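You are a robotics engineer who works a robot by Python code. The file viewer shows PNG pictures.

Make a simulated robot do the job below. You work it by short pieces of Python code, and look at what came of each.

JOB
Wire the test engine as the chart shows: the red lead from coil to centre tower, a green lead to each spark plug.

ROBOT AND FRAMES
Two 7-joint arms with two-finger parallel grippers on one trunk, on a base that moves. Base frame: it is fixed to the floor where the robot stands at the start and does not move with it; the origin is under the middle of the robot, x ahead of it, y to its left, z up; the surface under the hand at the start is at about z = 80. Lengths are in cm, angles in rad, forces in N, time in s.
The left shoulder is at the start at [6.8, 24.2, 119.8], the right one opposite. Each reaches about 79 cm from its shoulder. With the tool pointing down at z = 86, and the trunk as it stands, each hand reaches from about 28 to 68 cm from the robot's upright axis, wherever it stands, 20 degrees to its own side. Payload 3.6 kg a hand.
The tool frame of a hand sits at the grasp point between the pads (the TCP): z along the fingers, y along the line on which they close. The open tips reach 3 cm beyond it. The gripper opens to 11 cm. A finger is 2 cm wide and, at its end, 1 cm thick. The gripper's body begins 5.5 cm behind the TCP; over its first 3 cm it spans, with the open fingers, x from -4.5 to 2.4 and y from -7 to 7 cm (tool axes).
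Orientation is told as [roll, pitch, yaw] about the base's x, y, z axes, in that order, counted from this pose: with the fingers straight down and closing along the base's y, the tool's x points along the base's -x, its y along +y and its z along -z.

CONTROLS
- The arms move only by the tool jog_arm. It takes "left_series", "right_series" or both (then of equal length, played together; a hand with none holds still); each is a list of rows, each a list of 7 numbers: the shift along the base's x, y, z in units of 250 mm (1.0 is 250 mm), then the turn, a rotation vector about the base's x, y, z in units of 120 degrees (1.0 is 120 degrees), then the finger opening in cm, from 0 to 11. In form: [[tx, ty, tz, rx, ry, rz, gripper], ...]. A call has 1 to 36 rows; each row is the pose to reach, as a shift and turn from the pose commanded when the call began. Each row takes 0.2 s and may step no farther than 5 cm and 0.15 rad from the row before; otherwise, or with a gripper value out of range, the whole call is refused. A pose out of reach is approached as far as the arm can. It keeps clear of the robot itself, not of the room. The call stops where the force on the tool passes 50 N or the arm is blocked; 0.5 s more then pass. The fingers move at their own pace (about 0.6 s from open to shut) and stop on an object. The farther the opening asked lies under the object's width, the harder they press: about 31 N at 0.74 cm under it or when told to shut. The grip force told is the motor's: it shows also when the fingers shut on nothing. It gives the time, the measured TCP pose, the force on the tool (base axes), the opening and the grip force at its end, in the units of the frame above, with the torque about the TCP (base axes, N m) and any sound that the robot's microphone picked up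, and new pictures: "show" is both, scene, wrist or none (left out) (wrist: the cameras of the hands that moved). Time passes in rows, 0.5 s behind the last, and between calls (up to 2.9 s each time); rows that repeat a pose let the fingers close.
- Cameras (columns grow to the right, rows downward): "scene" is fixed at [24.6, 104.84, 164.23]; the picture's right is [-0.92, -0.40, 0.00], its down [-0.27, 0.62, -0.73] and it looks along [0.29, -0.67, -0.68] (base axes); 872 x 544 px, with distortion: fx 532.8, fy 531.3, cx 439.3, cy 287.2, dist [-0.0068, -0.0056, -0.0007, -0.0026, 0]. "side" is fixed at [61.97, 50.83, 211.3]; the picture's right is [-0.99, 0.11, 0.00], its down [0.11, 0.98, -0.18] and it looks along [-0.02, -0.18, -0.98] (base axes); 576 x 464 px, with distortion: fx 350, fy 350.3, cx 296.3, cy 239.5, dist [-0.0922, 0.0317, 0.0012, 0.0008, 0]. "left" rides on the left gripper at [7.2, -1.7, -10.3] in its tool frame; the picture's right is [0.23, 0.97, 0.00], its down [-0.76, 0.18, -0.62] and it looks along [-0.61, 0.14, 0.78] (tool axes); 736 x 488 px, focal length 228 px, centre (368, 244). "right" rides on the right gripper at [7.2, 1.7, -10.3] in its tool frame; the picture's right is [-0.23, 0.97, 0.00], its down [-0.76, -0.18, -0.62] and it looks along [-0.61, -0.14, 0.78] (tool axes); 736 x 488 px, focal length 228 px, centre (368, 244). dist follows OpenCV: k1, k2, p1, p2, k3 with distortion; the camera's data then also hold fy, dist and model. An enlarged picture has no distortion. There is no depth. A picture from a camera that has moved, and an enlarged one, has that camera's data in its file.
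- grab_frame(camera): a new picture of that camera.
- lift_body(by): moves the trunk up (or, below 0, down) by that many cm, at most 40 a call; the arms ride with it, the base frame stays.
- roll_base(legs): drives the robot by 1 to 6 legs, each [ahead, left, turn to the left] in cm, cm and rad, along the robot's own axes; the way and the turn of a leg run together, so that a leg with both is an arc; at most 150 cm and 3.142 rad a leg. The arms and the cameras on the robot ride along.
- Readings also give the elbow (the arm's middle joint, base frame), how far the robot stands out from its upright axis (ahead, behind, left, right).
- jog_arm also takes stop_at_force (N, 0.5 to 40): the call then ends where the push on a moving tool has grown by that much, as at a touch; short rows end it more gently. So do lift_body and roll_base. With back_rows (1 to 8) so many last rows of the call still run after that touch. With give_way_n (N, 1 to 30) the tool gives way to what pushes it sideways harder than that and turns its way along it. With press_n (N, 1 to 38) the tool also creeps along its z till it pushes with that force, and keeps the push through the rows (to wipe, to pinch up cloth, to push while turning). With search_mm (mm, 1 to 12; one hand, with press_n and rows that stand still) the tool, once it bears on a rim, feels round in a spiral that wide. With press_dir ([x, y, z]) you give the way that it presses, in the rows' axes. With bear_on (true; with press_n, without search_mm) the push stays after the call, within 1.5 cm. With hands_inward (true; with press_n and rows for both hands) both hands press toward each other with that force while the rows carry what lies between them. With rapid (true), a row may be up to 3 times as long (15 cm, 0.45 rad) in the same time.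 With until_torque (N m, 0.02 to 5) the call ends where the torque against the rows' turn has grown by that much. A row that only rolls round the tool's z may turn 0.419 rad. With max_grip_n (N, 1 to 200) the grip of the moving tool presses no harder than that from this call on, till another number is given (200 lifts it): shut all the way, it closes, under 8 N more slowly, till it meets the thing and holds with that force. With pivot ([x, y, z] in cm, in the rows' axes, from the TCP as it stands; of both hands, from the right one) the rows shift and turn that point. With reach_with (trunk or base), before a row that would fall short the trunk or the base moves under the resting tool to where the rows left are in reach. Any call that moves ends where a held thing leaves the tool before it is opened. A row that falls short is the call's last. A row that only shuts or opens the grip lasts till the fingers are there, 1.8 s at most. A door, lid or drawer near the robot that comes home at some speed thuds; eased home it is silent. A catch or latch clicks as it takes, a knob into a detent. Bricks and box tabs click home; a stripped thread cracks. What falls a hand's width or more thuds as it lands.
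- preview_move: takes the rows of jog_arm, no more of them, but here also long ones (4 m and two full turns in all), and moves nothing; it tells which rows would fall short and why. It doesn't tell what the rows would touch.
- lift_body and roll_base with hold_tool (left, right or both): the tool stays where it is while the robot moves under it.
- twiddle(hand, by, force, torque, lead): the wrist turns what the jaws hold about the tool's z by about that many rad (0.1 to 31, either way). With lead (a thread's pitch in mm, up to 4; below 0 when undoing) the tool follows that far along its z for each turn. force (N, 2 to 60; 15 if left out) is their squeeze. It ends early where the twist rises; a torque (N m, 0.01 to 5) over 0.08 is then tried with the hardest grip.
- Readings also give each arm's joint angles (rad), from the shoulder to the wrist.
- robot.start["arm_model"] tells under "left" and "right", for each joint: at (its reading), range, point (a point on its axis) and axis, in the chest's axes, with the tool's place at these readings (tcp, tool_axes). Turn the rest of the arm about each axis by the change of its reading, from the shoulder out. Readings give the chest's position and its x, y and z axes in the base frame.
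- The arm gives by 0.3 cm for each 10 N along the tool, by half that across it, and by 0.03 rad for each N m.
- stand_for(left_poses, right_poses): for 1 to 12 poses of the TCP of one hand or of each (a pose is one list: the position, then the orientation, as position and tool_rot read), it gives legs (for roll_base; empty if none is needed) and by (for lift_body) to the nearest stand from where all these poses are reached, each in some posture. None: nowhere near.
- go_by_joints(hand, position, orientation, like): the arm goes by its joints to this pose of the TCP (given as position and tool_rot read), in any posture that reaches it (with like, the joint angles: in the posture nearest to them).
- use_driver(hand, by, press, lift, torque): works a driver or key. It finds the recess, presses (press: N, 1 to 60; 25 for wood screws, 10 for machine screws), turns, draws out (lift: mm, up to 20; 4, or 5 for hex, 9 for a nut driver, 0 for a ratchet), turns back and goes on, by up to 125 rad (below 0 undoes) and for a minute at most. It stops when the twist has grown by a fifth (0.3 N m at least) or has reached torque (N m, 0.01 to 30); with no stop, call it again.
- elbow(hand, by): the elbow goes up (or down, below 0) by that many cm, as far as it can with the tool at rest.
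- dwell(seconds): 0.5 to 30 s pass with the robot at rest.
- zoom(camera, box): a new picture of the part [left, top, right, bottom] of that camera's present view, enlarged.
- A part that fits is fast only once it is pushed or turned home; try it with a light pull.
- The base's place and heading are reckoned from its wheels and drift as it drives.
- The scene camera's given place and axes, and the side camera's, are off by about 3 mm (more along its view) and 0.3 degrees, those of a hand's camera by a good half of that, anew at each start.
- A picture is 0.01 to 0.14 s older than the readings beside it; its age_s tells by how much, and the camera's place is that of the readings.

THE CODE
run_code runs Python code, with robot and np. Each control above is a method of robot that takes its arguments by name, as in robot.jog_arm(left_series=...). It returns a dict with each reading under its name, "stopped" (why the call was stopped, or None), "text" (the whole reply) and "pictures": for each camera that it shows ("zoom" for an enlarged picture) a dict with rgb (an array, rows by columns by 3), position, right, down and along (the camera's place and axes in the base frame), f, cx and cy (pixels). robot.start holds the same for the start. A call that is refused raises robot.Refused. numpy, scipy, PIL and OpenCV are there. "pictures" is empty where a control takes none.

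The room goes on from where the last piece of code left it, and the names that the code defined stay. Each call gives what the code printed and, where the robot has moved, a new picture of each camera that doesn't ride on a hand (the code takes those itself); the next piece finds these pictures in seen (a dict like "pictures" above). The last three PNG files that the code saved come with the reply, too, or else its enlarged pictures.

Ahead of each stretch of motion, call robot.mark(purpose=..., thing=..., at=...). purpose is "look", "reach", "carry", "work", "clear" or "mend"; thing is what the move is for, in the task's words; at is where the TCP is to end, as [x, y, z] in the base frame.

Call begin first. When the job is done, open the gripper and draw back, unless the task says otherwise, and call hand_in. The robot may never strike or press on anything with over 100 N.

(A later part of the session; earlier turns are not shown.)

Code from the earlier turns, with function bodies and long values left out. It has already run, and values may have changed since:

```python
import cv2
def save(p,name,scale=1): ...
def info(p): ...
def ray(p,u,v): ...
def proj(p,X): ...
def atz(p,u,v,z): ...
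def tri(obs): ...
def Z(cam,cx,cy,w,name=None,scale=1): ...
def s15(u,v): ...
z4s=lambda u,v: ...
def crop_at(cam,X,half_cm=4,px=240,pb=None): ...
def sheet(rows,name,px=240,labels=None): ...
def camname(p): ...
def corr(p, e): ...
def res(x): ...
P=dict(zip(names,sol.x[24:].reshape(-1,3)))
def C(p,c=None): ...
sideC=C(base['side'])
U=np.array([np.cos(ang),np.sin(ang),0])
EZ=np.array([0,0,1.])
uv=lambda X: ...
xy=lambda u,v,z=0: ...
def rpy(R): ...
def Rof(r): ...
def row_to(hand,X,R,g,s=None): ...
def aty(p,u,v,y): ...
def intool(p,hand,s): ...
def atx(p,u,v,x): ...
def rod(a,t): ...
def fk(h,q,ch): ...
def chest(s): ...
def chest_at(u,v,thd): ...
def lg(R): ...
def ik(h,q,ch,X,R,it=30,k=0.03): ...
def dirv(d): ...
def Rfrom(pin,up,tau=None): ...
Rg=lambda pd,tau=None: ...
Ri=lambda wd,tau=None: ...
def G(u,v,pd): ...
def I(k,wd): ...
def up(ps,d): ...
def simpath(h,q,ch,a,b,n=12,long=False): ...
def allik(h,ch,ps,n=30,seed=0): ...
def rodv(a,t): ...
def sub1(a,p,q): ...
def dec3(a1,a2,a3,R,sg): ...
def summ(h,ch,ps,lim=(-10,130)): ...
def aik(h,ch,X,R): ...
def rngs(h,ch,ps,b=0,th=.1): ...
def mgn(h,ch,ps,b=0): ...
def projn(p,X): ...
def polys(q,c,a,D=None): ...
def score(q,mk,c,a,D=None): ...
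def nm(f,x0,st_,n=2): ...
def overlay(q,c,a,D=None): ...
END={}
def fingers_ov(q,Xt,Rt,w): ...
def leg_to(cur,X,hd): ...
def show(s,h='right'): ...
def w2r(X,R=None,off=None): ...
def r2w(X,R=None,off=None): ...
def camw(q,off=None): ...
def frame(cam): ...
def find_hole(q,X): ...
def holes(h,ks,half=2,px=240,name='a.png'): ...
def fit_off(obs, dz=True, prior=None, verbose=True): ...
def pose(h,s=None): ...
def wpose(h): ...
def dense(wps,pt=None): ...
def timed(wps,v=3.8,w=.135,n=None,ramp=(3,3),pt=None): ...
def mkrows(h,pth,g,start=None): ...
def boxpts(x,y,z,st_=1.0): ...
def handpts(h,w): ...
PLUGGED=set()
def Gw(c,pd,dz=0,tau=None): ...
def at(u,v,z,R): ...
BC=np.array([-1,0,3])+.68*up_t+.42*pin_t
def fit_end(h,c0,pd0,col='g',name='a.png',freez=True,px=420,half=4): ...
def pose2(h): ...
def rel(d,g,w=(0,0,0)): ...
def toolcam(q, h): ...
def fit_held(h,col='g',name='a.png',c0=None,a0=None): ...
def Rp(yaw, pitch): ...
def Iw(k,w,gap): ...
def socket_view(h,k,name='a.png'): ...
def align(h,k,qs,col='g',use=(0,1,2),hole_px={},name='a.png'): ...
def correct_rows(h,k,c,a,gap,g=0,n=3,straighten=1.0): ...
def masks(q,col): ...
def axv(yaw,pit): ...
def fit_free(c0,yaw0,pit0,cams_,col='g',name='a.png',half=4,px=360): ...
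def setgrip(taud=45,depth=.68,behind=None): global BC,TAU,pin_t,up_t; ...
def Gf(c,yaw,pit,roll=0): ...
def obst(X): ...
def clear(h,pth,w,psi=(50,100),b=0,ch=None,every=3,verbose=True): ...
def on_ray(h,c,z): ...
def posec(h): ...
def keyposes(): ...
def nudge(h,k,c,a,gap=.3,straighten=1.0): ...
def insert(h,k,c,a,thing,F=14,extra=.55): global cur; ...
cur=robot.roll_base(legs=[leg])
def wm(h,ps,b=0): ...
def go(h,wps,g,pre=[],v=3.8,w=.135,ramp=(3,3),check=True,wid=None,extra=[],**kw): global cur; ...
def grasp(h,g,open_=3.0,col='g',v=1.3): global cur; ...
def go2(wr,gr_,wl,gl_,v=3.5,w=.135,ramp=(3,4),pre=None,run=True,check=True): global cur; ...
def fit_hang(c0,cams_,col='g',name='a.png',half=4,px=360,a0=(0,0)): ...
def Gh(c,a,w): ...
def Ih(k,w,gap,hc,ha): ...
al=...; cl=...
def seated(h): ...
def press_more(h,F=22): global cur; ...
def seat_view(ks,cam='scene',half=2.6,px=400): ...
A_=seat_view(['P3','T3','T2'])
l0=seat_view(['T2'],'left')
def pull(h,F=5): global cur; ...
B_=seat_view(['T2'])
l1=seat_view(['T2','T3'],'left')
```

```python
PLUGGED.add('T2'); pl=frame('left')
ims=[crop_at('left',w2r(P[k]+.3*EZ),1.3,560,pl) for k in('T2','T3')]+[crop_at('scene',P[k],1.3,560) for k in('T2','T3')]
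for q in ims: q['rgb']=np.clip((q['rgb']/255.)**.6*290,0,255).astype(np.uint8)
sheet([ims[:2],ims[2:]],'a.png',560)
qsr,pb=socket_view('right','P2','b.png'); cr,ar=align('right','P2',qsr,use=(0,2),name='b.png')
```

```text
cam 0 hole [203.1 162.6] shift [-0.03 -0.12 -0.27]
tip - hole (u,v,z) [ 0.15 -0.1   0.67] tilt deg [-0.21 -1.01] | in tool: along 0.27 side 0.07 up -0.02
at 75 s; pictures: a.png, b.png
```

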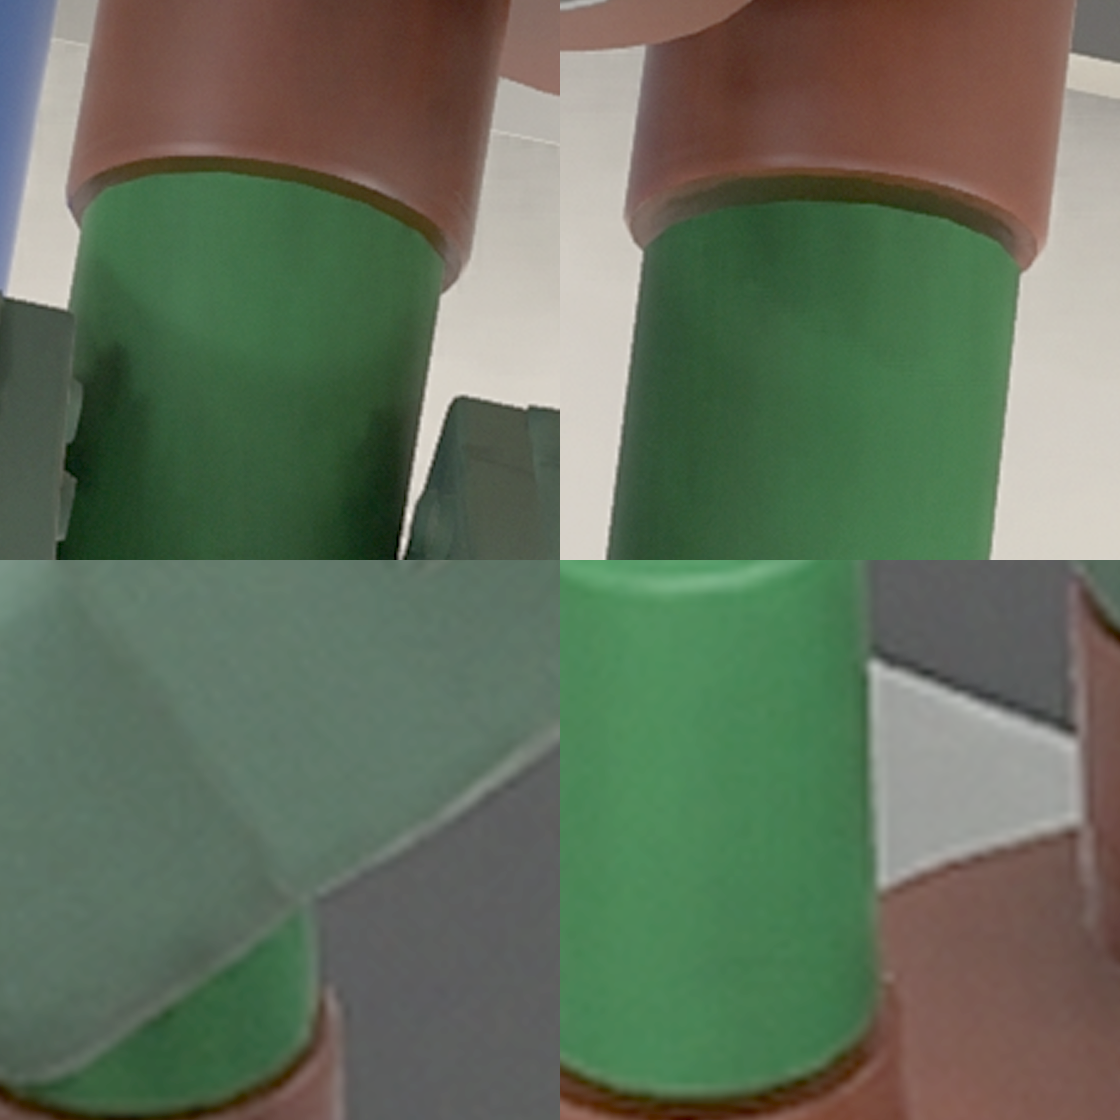

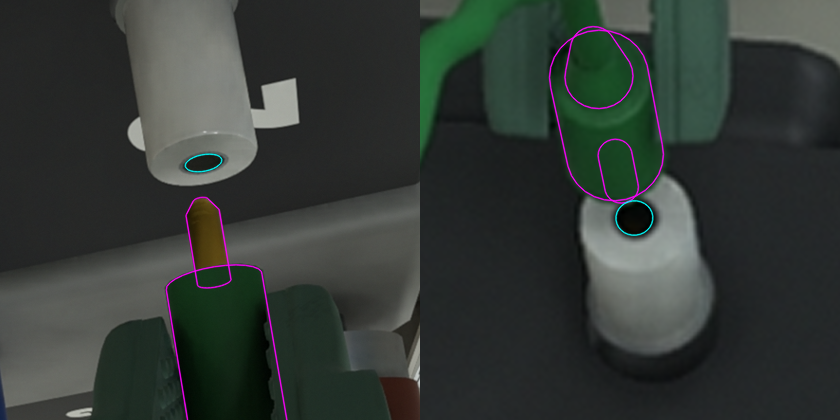

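```python
insert('right','P2',cr,ar,'green lead into spark plug 2',F=26,extra=.85)
sn=seated('right'); g0=crop_at('right',w2r(P['P2']+.3*EZ),1.3,560,frame('right'))
if sn and cur['right_force'][2]>-3.5: pull('right',5)
g1=crop_at('right',w2r(P['P2']+.3*EZ),1.3,560,frame('right')); sheet([[g0,g1]],'a.png',560); print(cur['left_force'])
```

```text
t 77.7 stop None | uv [67.95  2.97 96.32] F [-2.2, -3.4, 14.5] w 1.55 gf 30.9 
 q [1.92, 1.477, -2.152, 1.859, -1.026, 0.836, 1.669] elbow [ 49.31 -30.04 119.36] chest [ 16.52  14.81 120.07]
went 2.11 need 2.07 heard snap
pull 0.98 [-1.8, -0.1, -7.3] -0.03 None
[0.2, -1.6, -7.8]
at 78 s; pictures: scene, side, a.png
```

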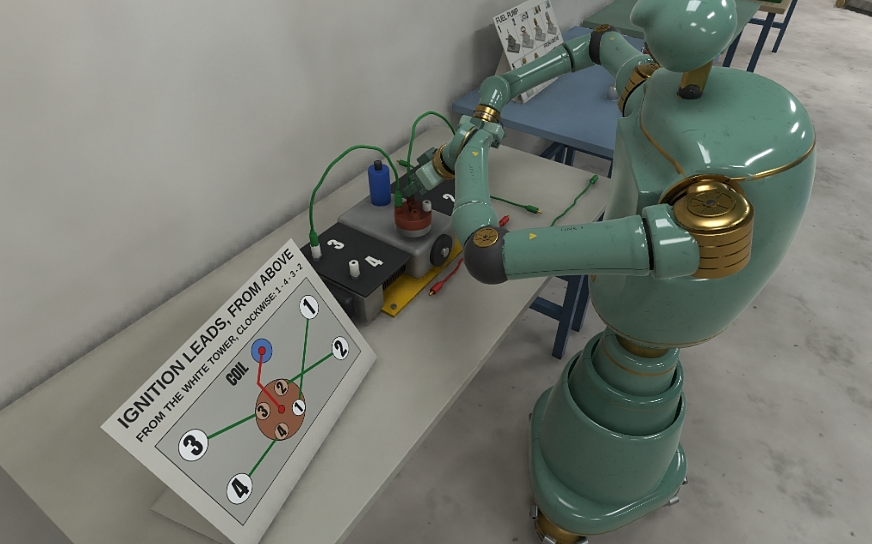

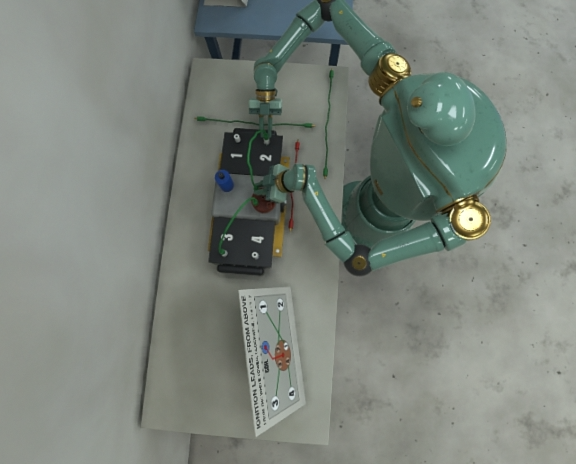

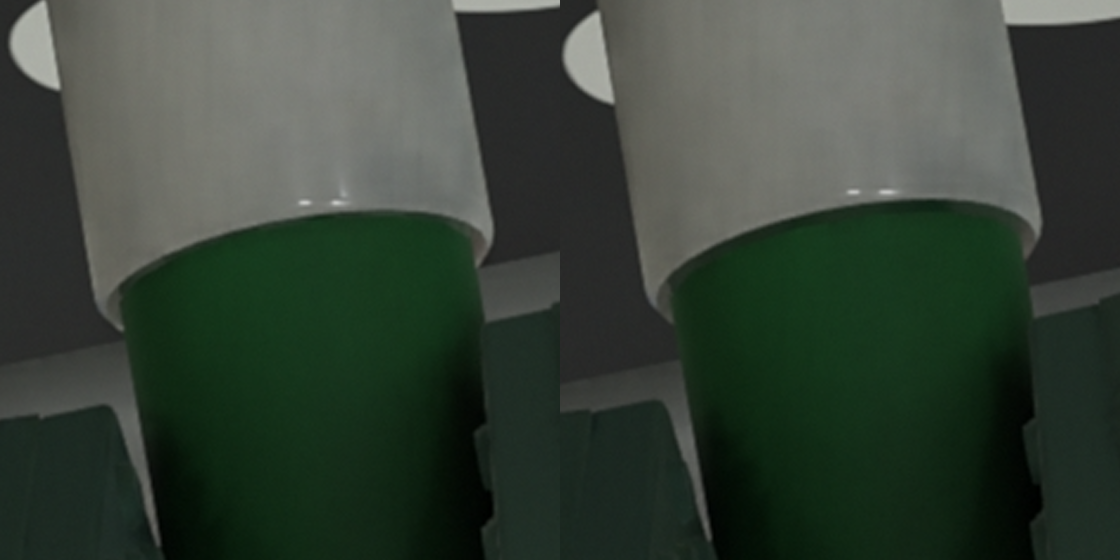

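```python
PLUGGED.add('P2')
sl=pose2('left'); sr=pose2('right'); dT=P['T3']-P['T2']; bk=-2.7*U+.7*EZ
tl3=(sl[0]+dT,sl[1])
pre={h:[rel(-.3*EZ,2.8)] for h in('left','right')}
robot.mark(purpose='mend',thing='green lead in tower 3',at=w2r(tl3[0]).tolist())
wl=[(sl[0]+bk,sl[1]),(sl[0]+bk-.6*U+dT*.5,sl[1]),(sl[0]+bk+dT,sl[1]),(tl3[0]-.3*EZ,sl[1])]
wr=[(sr[0]-5*sr[1][:,2],sr[1]),at(57,-4,97,Rp(270,70))]
if go2(wr,2.8,wl,2.8,v=1.6,w=.1,ramp=(2,2),pre=pre,check=False):
    c3,a3=fit_held('left',name='a.png')
    pl=frame('left'); ims=[crop_at('left',w2r(P[k]+.3*EZ),1.3,400,pl) for k in('T2','T3','P3')]
    for q in ims: q['rgb']=np.clip((q['rgb']/255.)**.6*290,0,255).astype(np.uint8)
    sheet([ims],'b.png',400)
```

```text
12 rows {'fing': (0.39, 'P2', 0), 'body': (6.84, 'P2', 0), 'cam': (13.04, 'cover', 0), 'wrist': (14.59, 'P2', 0), 'fore': (15.38, 'P2', 0)}
12 rows {'fing': (0.33, 'T3', 10), 'body': (6.09, 'T4', 11), 'cam': (9.9, 'T4', 11), 'wrist': (13.88, 'T4', 11), 'fore': (14.68, 'T4', 11)}
hand to hand 18.9
t 82.1 stop None | uv [58.17 -4.49 99.5 ] F [0.0, -0.2, 0.7] w 2.76 gf 0.0 
 q [1.932, 1.831, -1.876, 2.32, -1.819, 1.401, 2.096] elbow [ 40.05 -35.18 117.63] chest [ 16.55  14.74 120.08]
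t 82.1 stop None | uv [ 65.8   31.62 101.22] F [-0.8, -0.3, -0.4] w 2.85 gf 0.1 
 q [1.388, 0.129, -1.347, 1.588, 1.066, -1.491, 1.358] elbow [ 32.77  52.48 110.35] chest [ 16.55  14.74 120.08]
held: along 0.01 side -0.12 up -0.14 | yaw 0.7 pitch -13.7 deg
at 82 s; pictures: scene, side, a.png, b.png
```

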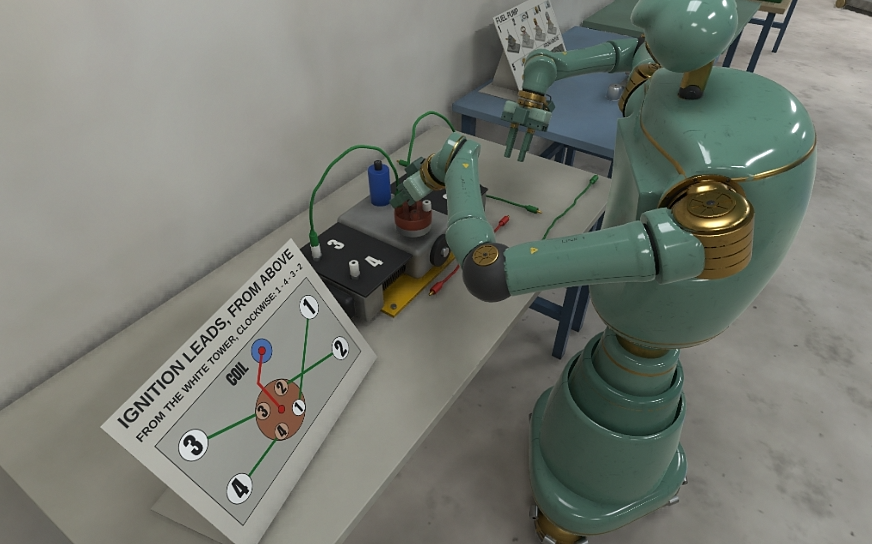

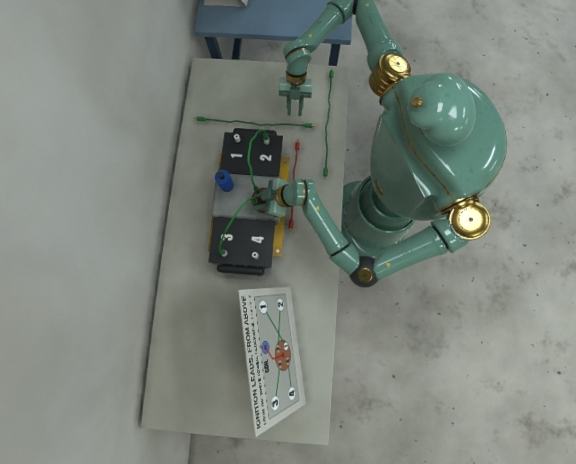

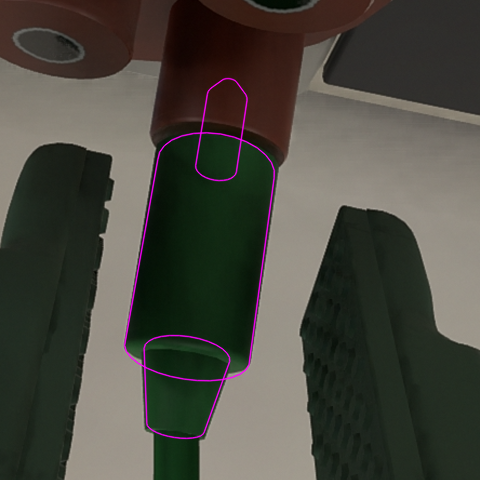

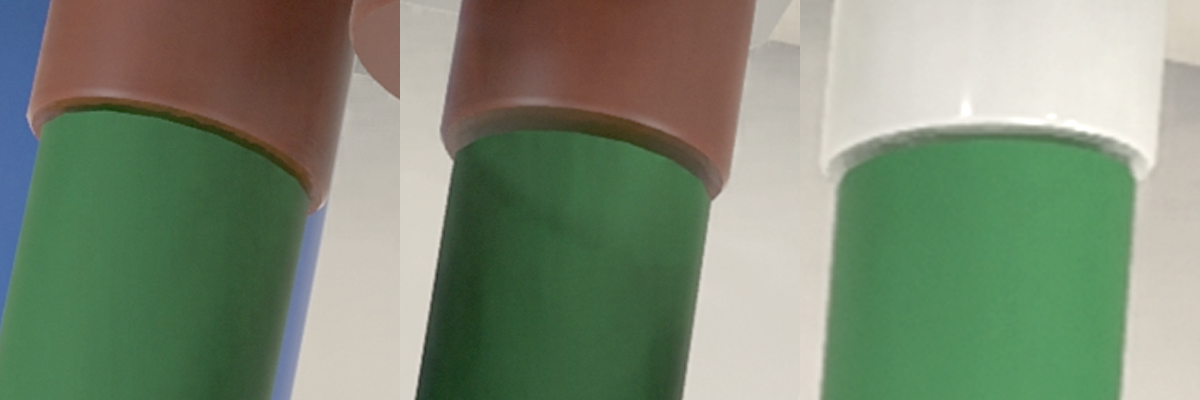

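```python
X,R=wpose('left'); d=R@np.array([0,-.11,0])+.12*EZ
robot.mark(purpose='work',thing='green lead into tower 3',at=pose('left')[0].tolist())
cur=robot.jog_arm(left_series=[rel(d,2.8),rel(d,0)]); show(cur,'left')
def gap_view(h,k):
    q=crop_at(h,w2r(P[k]+.3*EZ),1.3,400,frame(h)); q['rgb']=np.clip((q['rgb']/255.)**.6*290,0,255).astype(np.uint8); return q
g0=gap_view('left','T3')
cur=robot.jog_arm(left_series=[rel(-t_*EZ,0) for t_ in(.2,.4,.6,.8,.95)],stop_at_force=28); print(cur['stopped'],cur['left_force'],cur.get('heard'))
g1=gap_view('left','T3')
if cur['left_force'][2]>-3.5: pull('left',5)
g2=gap_view('left','T3'); sheet([[g0,g1,g2]],'a.png',400)
```

```text
t 83.3 stop None | uv [ 65.97  31.45 101.35] F [-0.7, 2.6, 0.5] w 1.52 gf 31.5 
 q [1.391, 0.122, -1.347, 1.581, 1.072, -1.494, 1.358] elbow [ 32.81  51.99 110.92] chest [ 16.55  14.76 120.07]
None [0.4, 2.9, 14.3] None
pull 0.97 [1.6, 2.8, 0.2] 0.07 None
at 85 s; pictures: scene, side, a.png
```

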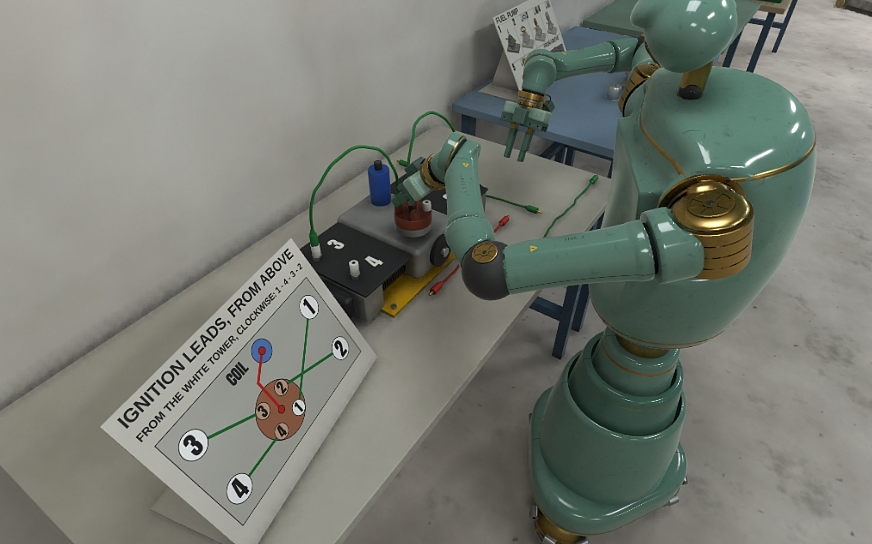

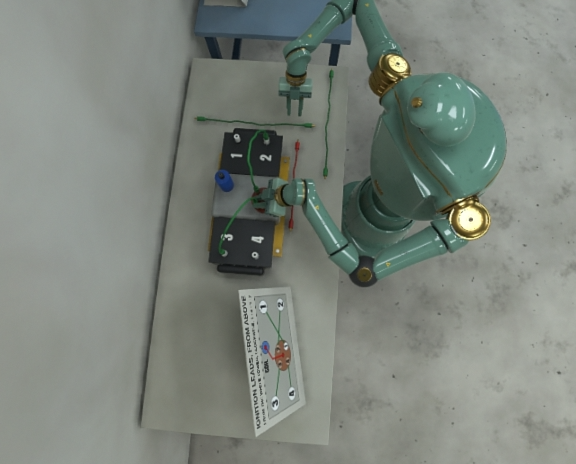

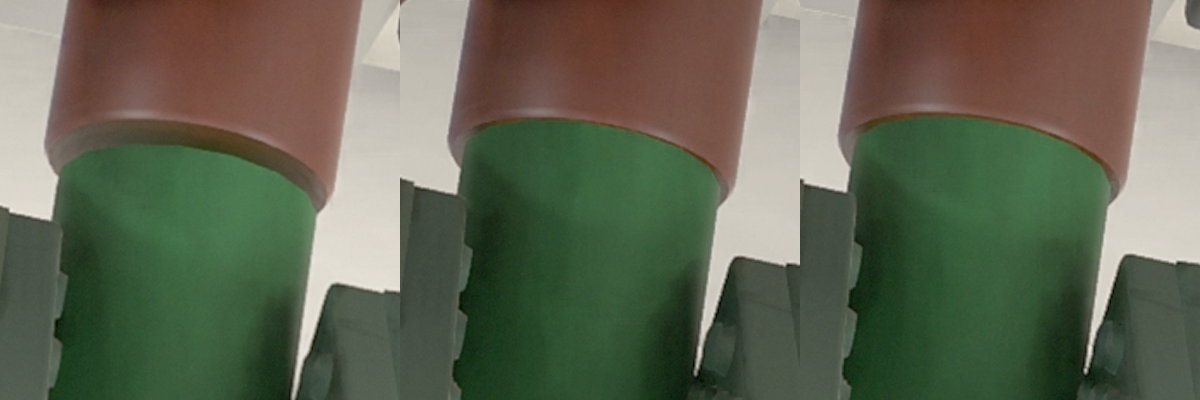

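```python
setgrip(45,.68); cR=np.r_[END['R_r'][0][:2],81.0]
for roll in(-1.5,1.5):
    g=Gf(cR-.8*U,270,0,roll); print(roll,uv(g[0]-19*g[1][:,2])); clear('right',[g],4.2,verbose=False)
g=min((Gf(cR-.8*U,270,0,r_) for r_ in(-1.5,1.5)),key=lambda g:uv(g[0]-19*g[1][:,2])[0])
sl=pose2('left'); pre={'left':[rel([0,0,0],2.8)],'right':[rel([0,0,0],2.8)]}
robot.mark(purpose='reach',thing='red lead',at=w2r(g[0]).tolist())
wl=[(sl[0]-5*U+2.5*EZ,sl[1]),at(48,35,106,Ri(145))]
wr=[at(55,-2.5,92,Rp(270,35)),up(g,3.5)]
if go2(wr,(2.8,4.2),wl,2.8,pre=pre,check=False):
    c1,pd1=fit_end('right',cR,270,'r'); pb=frame('right'); save(pb,'b.png',1.3)
```

```text
-1.5 [55.1  15.84 96.58]
1 rows {'fing': (0.04, 'table', 0), 'body': (0.6, 'deck', 0), 'cam': (8.79, 'deck', 0), 'wrist': (2.15, 'block', 0), 'fore': (2.94, 'block', 0)}
1.5 [54.28 15.84 96.58]
1 rows {'fing': (0.04, 'table', 0), 'body': (0.92, 'deck', 0), 'cam': (9.33, 'deck', 0), 'wrist': (2.65, 'block', 0), 'fore': (3.44, 'block', 0)}
12 rows {'fing': (3.35, 'deck', 8), 'body': (0.92, 'deck', 11), 'cam': (11.9, 'deck', 11), 'wrist': (5.52, 'block', 11), 'fore': (6.32, 'block', 11)}
12 rows {'fing': (0.48, 'T3', 0), 'body': (6.74, 'T1', 0), 'cam': (10.75, 'T4', 0), 'wrist': (14.61, 'T4', 0), 'fore': (15.4, 'T4', 0)}
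hand to hand 13.0
t 89.2 stop None | uv [55.62  3.26 86.52] F [-0.1, 1.3, -0.5] w 4.29 gf 0.1 
 q [1.642, 0.602, -2.178, 1.925, -2.419, 2.173, 2.681] elbow [ 61.09  -6.56 116.54] chest [ 16.64  14.78 120.07]
t 89.2 stop None | uv [ 46.84  36.87 107.92] F [-0.1, 0.8, 0.0] w 2.84 gf 0.1 
 q [1.356, 0.773, -1.127, 2.295, 1.613, -1.342, 0.763] elbow [ 18.07  65.34 112.66] chest [ 16.64  14.78 120.07]
boot [55.48  0.98 81.02] 270.1 expected [55.49  0.63 81.  ] 270
at 89 s; pictures: scene, side, a.png, b.png
```

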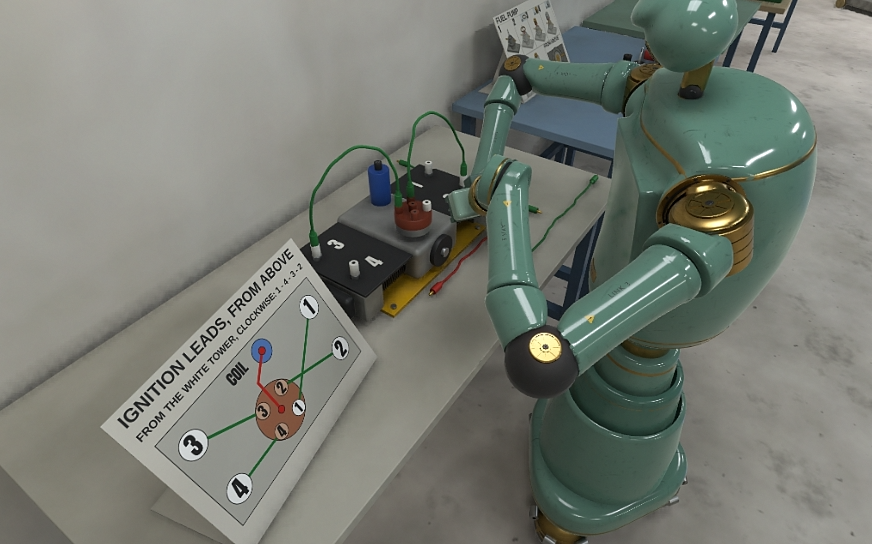

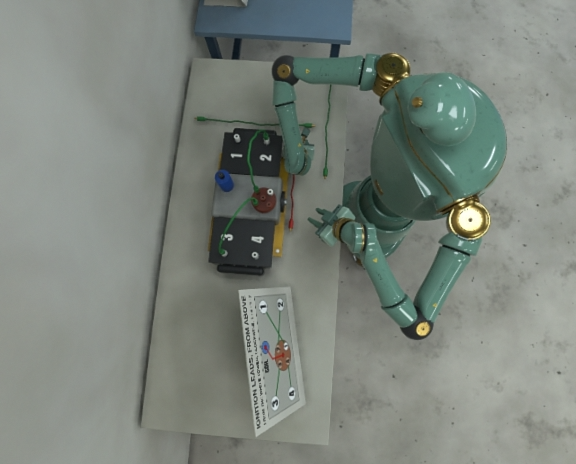

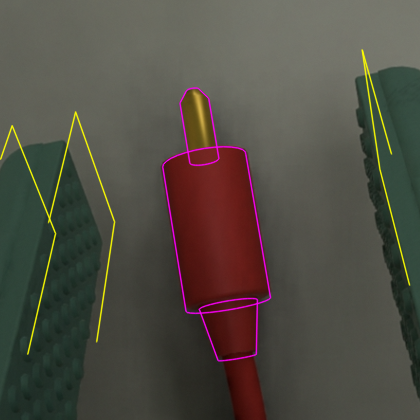

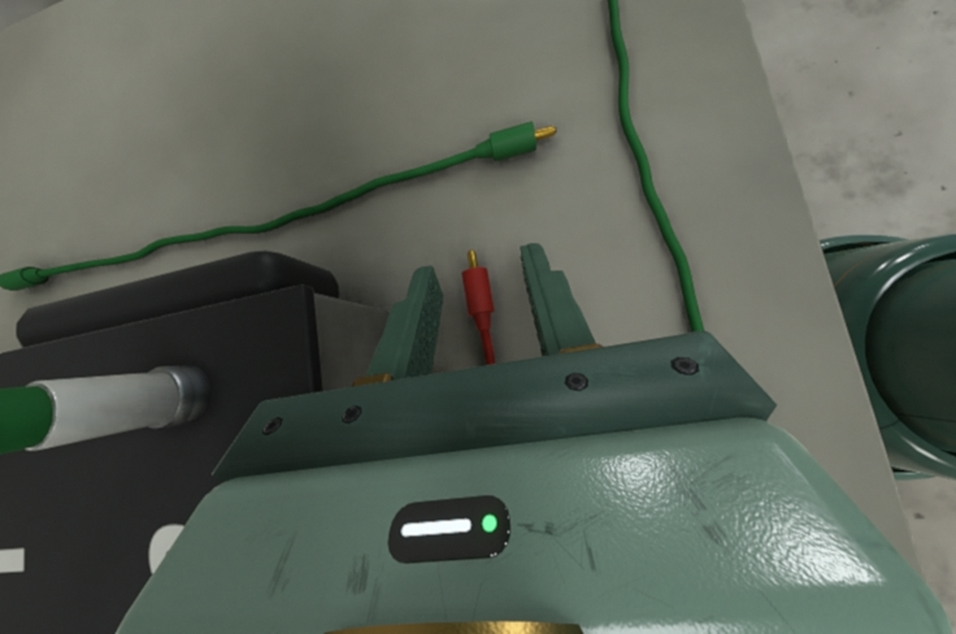

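```python
g=Gf(np.r_[c1[:2],81.03]-.8*U,pd1,0,1.5)
hc,ha=grasp('right',g,open_=4.2,col='r'); BCr=BC.copy()
```

```text
t 90.7 stop None | uv [55.63  3.21 82.82] F [0.0, 0.4, 1.3] w 1.58 gf 30.8 
 q [1.548, 0.567, -2.183, 1.838, -2.45, 2.122, 2.705] elbow [ 60.16  -5.58 113.8 ] chest [ 16.63  14.78 120.07]
at [54.48  2.45 83.05] aim [54.62  2.76 83.18]
held: along -0.23 side 0.01 up 0.03 | yaw 0.9 pitch 0.6 deg
at 91 s; pictures: scene, side, a.png
```

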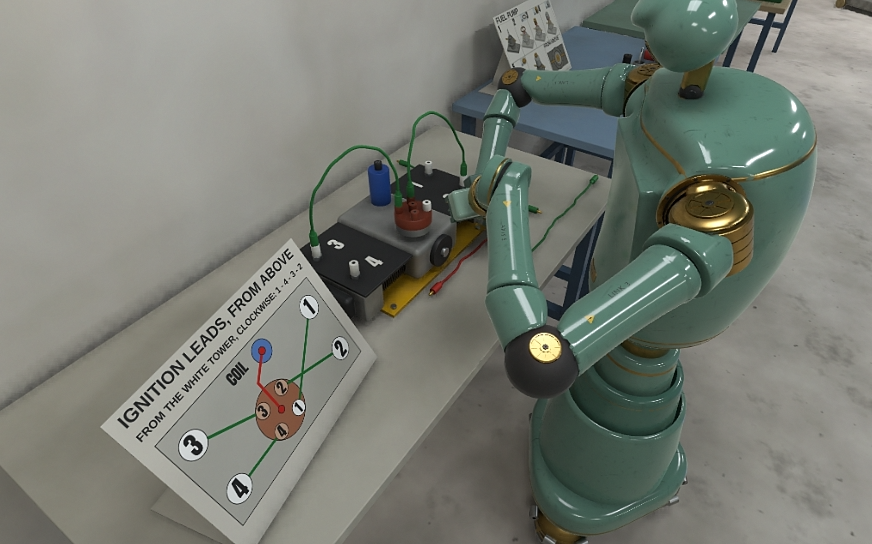

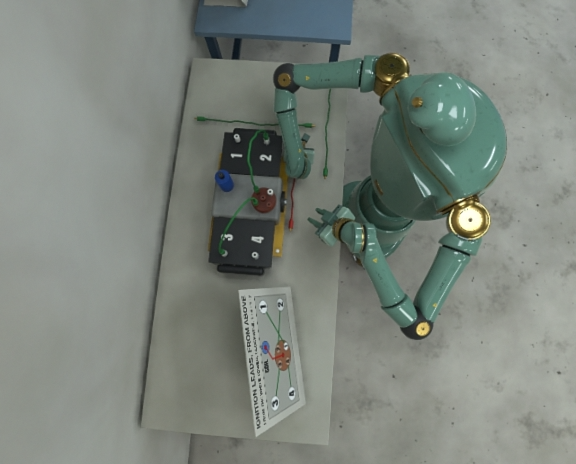

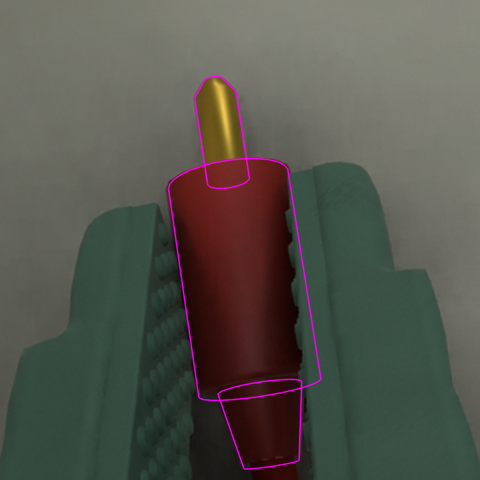

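```python
H=at(53.5,11,118,Rp(282,80))
robot.mark(purpose='carry',thing='red lead',at=w2r(H[0]).tolist())
go('right',[at(53.6,2,85.5,Rp(270,4)),at(51,12,98,Rp(272,48)),at(52,12,109,Rp(278,74)),H],0,v=3,ramp=(3,5),extra=[at(68,16,121,Ri(290)),Iw('CO',300,1),Iw('CO',300,-2)])
```

```text
18 rows {'fing': (0.91, 'table', 0), 'body': (1.25, 'deck', 0), 'cam': (10.11, 'deck', 0), 'wrist': (3.51, 'block', 0), 'fore': (4.3, 'block', 0)}
NOT RUN True right hand would fall short: row 20, 21 (row 20: the arm is stretched; short by 0.7 cm and 0.0 rad; the last pose is in reach with the trunk moved by -5.0 cm; with reach_with the robot looks for a place from which the rows are in reach)
at 91 s; pictures: scene, side
```

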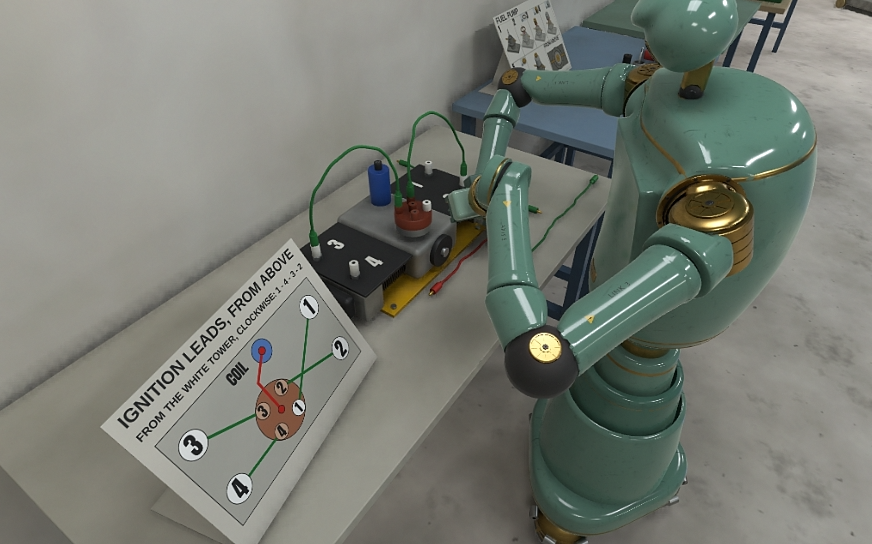

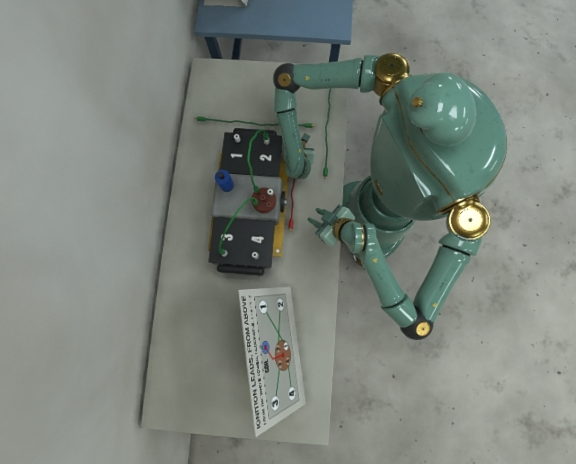

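```python
H=at(53,11,118,Rp(278,80))
go('right',[at(53.6,2,85.5,Rp(270,4)),at(51,12,98,Rp(272,48)),at(52,12,109,Rp(276,74)),H],0,v=3,ramp=(3,5),extra=[at(68,16,121,Ri(280)),Iw('CO',280,1),Iw('CO',280,-2)])
```

```text
18 rows {'fing': (0.91, 'table', 0), 'body': (1.25, 'deck', 0), 'cam': (10.11, 'deck', 0), 'wrist': (3.5, 'block', 0), 'fore': (4.3, 'block', 0)}
t 94.8 stop None | uv [ 54.54   9.99 120.04] F [0.0, -0.2, -0.8] w 1.57 gf 30.5 
 q [1.808, 1.3, -1.065, 2.255, -1.55, 1.684, 2.475] elbow [ 53.04 -26.24 122.28] chest [ 16.64  14.77 120.07]
at 95 s; pictures: scene, side
```

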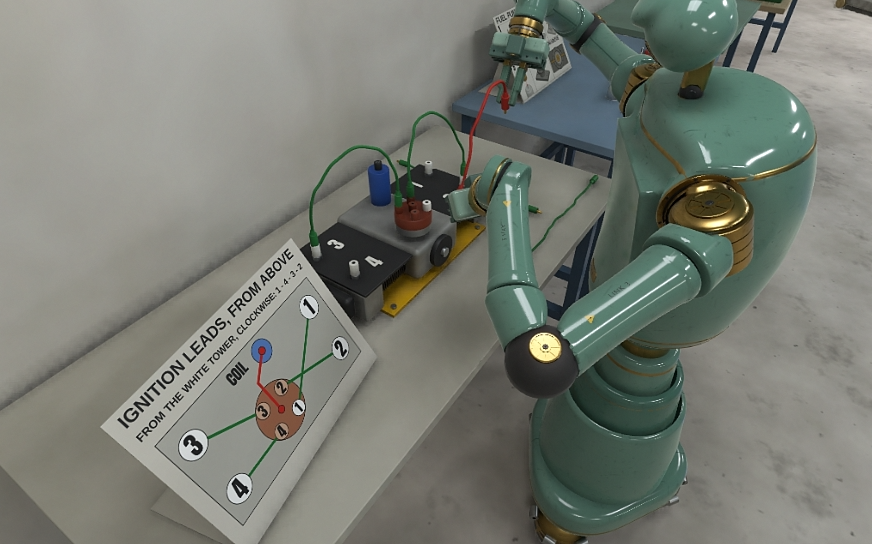

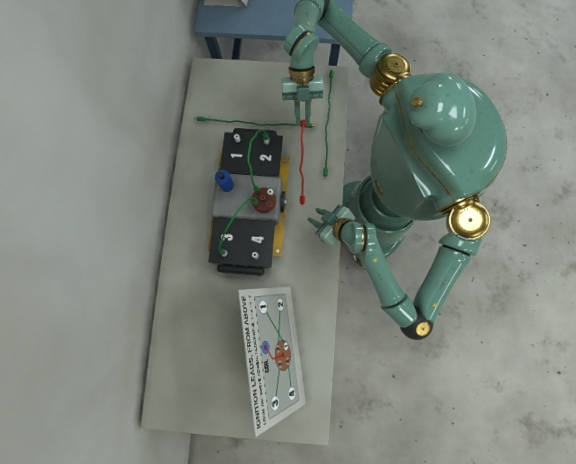

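```python
pl=frame('left'); save(pl,'a.png',1.3); t=Z('side',275,175,160,'b.png',1.5); t2=Z('scene',440,150,260,'c.png')
```

```text
at 99 s; pictures: a.png, b.png, c.png
```

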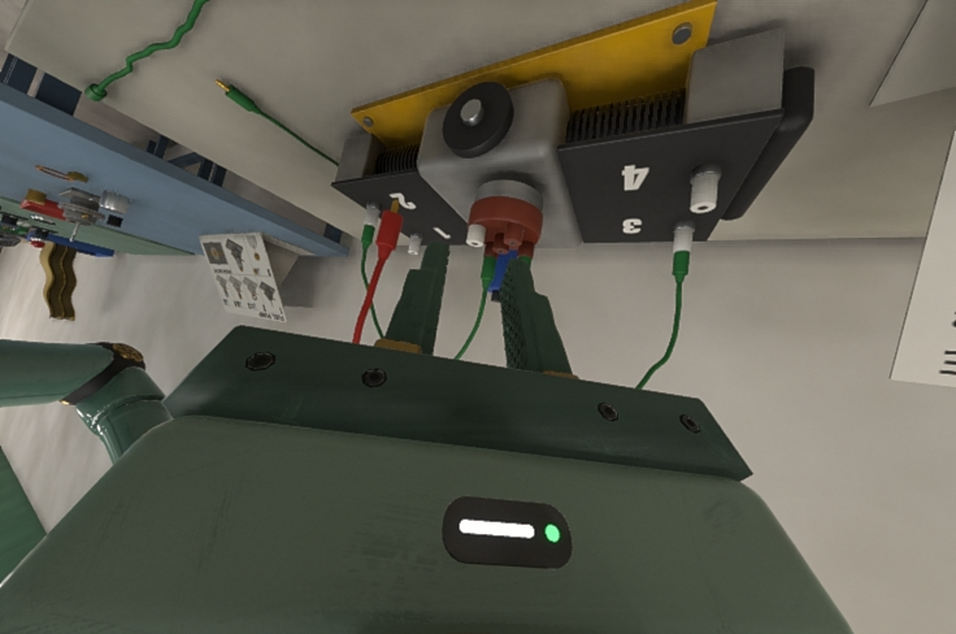

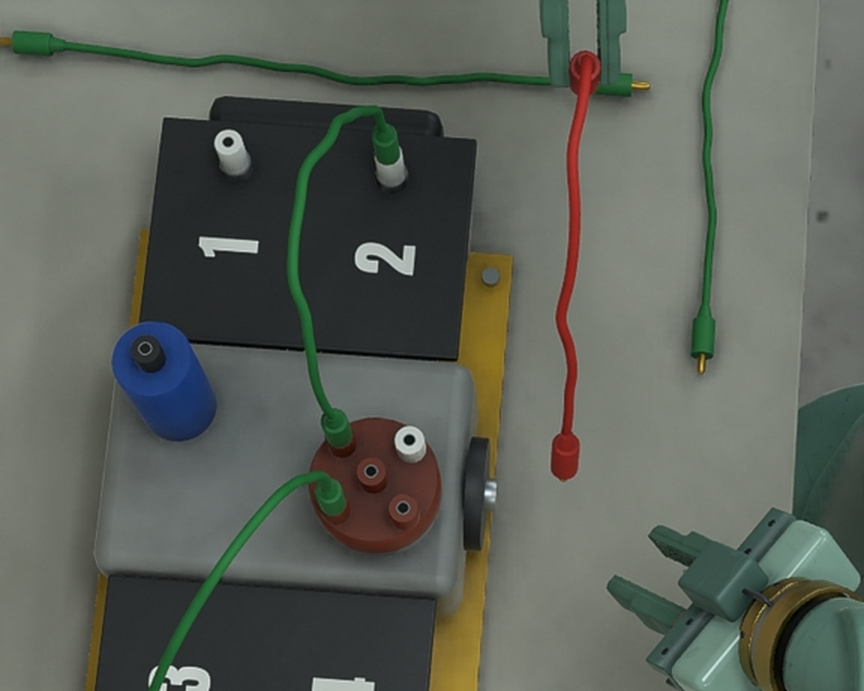

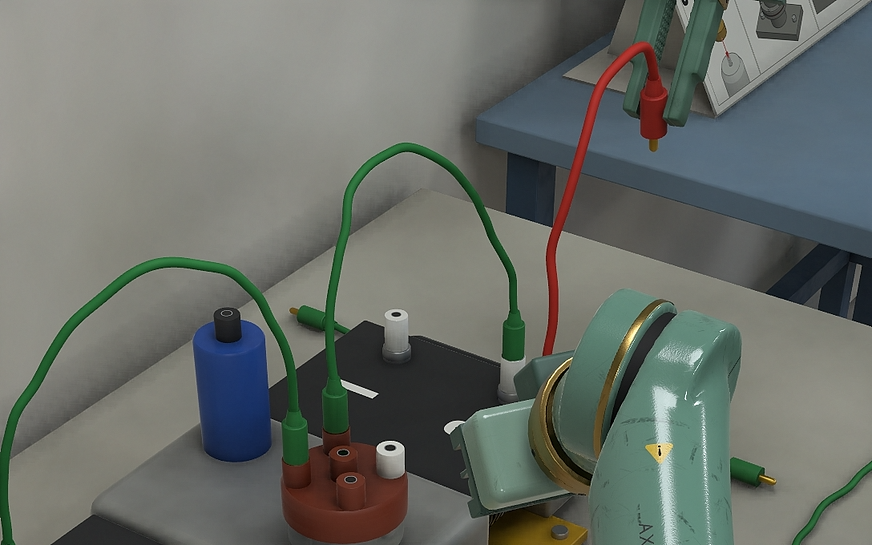

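```python
def curve3d(pa,A,pb_,B):
    B=np.array(B,float); tt=np.linspace(0,len(B)-1,300); Bd=np.c_[np.interp(tt,range(len(B)),B[:,0]),np.interp(tt,range(len(B)),B[:,1])]; out=[]
    for i,a_ in enumerate(A):
        cand=[(tri([(pa,*a_),(pb_,*b)]),j) for j,b in enumerate(Bd)]; (X,r),j=min(cand,key=lambda c:c[0][1][0]+.6*abs(c[1]/299-i/(len(A)-1))); out.append(X); print(uv(X).round(1),r[0],end=' | ')
    print(); return np.array(out)
tS=C(t,'side'); tN=C(t2,'scene')
archA=curve3d(tN,[(332,380),(334,290),(346,205),(375,162),(405,147),(445,165),(485,212),(513,270),(514,310)],tS,np.array([(332,415),(315,380),(308,320),(293,260),(302,175),(335,125),(355,113),(378,112),(385,130)])/1.5)
archD=curve3d(tN,[(294,410),(287,350),(262,300),(228,270),(170,262),(120,282),(65,330)],tS,np.array([(328,488),(320,478),(295,484),(260,515),(225,565),(190,620),(157,690)])/1.5)
c0,r=tri([(camw(C(pl)),388/1.3,230/1.3),(tS,565/1.5,455/1.5)]); print(uv(c0),r)
cH,aH=fit_hang(c0,['left','side'],'r')
setgrip(45,.8); g=Gh(cH,aH,135)
robot.mark(purpose='reach',thing='hanging end of the red lead',at=w2r(g[0]).tolist())
if go('left',[(g[0]+3.5*dirv(135)+.5*EZ,g[1])],4.5):
    cL,aL=fit_hang(cH,['left'],'r',name='b.png',a0=aH[:2]/-aH[2])
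```

```text
[ 67.4  25.8 101.6] 0.08 | [ 67.9  24.8 107.6] 0.01 | [ 67.9  23.2 112.8] 0.0 | [ 68.6  19.  113.9] 0.02 | [ 68.6  15.6 113.6] 0.01 | [ 67.8  12.1 111.2] 0.01 | [ 67.    8.1 106.4] 0.0 | [ 66.4   5.  100.8] 0.06 | [66.4  4.5 97.3] 0.03 | 
[ 67.1  30.4 101.8] 0.01 | [ 66.9  31.2 106.6] 0.08 | [ 67.3  32.7 110.7] 0.0 | [ 68.2  34.6 113.2] 0.01 | [ 69.8  37.7 114.6] 0.01 | [ 71.4  40.4 114. ] 0.0 | [ 73.2  43.4 111.7] 0.01 | 
[ 51.84  26.21 102.09] [1.46, 1.46]
boot [ 52.64  27.25 103.26] axis [ 0.01  0.24 -0.97]
5 rows {'fing': (11.16, 'T4', 4), 'body': (18.79, 'T4', 4), 'cam': (26.2, 'T4', 4), 'wrist': (27.34, 'T4', 4), 'fore': (28.14, 'T4', 4)}
t 100.9 stop None | uv [ 49.3   31.26 105.41] F [0.1, 0.9, 0.4] w 4.55 gf 0.1 
 q [1.471, 0.501, -1.299, 2.19, 1.569, -1.545, 0.787] elbow [ 25.74  61.23 113.79] chest [ 16.64  14.76 120.07]
boot [73.79 23.15 91.24] axis [ 0.82 -0.55 -0.16]
at 101 s; pictures: scene, side, a.png, b.png
```

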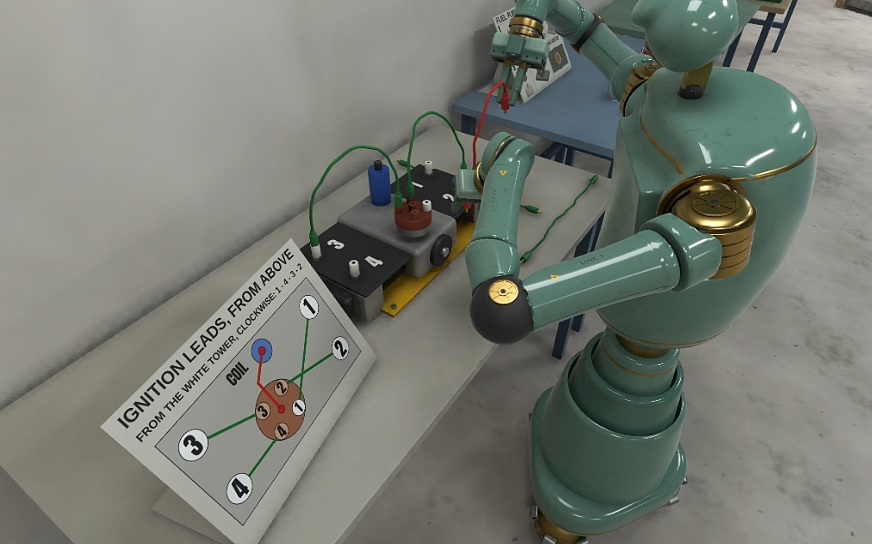

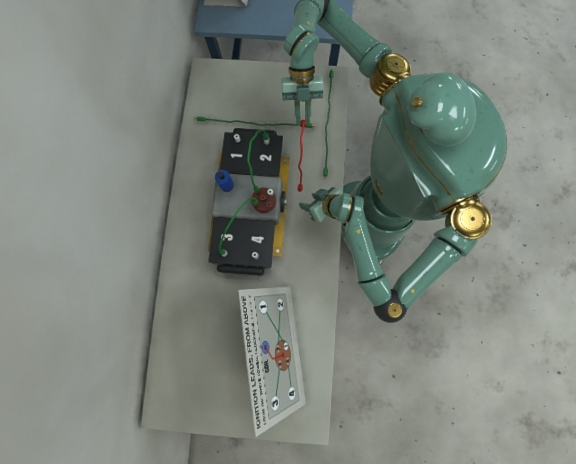

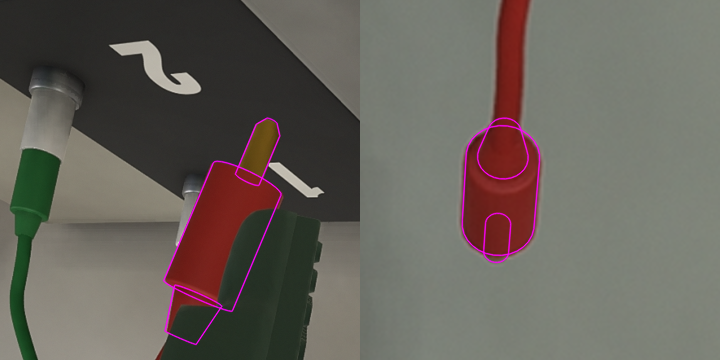

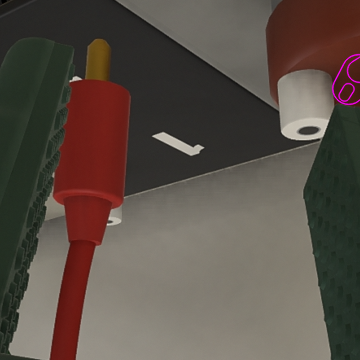

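```python
def red_tip(q):
    b,_=masks(q,'r'); m=cv2.morphologyEx((b>.3).astype(np.uint8),cv2.MORPH_OPEN,cv2.getStructuringElement(cv2.MORPH_ELLIPSE,(25,25))); ys,xs=np.nonzero(m)
    return (xs.mean(),ys.mean()) if len(xs) else None
ims=[]
for i in range(12):
    q=C(crop_at('side',xy(52.6,25,103),5,240)); p_=red_tip(q); print(uv(atz(q,*p_,102.8))[:2] if p_ else None,end=' ')
    ims.append(q)
sheet([ims[:4],ims[4:8],ims[8:]],'a.png',240)
```

```text
[52.79 25.27] [52.79 25.27] [52.79 25.27] [52.79 25.27] [52.79 25.27] [52.79 25.28] [52.79 25.27] [52.79 25.27] [52.79 25.28] [52.79 25.27] [52.79 25.28] [52.79 25.28]
at 101 s; pictures: a.png
```

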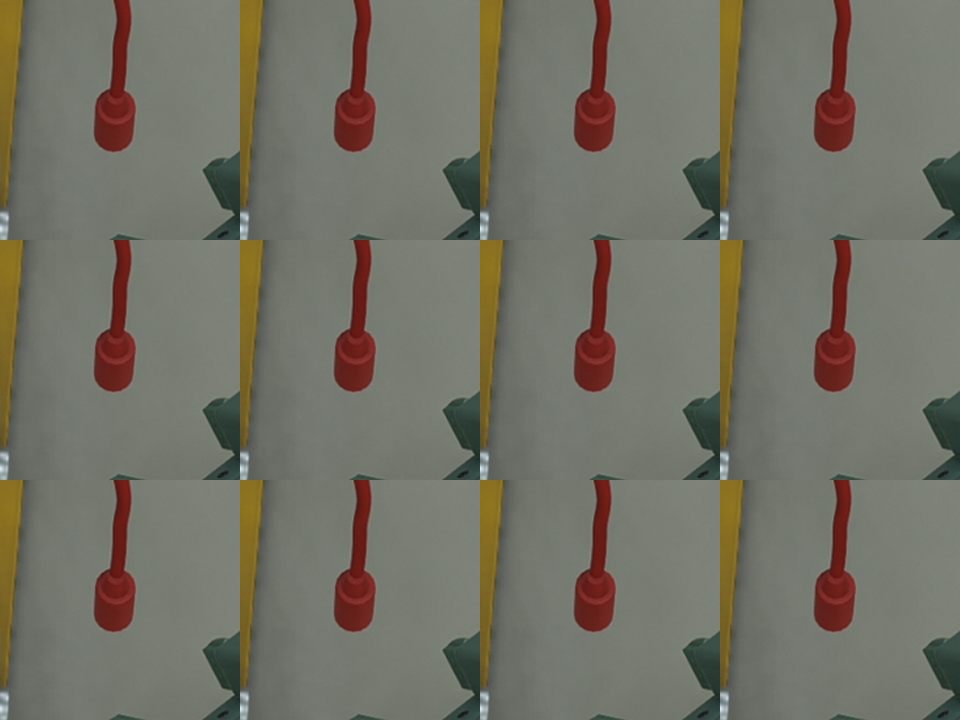

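```python
def sample():
    q=C(crop_at('side',xy(52.6,25,103),5,240)); p_=red_tip(q); return uv(atz(q,*p_,102.8))[:2]
print(uv(atz(sideC,301,187,102.8)),uv(atz(sideC,303,200,102.8)))
robot.mark(purpose='reach',thing='hanging end of the red lead',at=w2r(xy(51,26,104.5)).tolist())
for s in(1.0,.5,.5):
    cur=robot.dwell(seconds=s); print(cur['clock'],sample())
```

```text
[ 52.5   25.04 102.8 ] [ 51.54  29.36 102.8 ]
102.1 [52.82 25.81]
102.6 [52.82 25.81]
103.2 [52.82 25.81]
at 103 s; pictures: scene, side, 452_zoom.png, 454_zoom.png, 456_zoom.png
```

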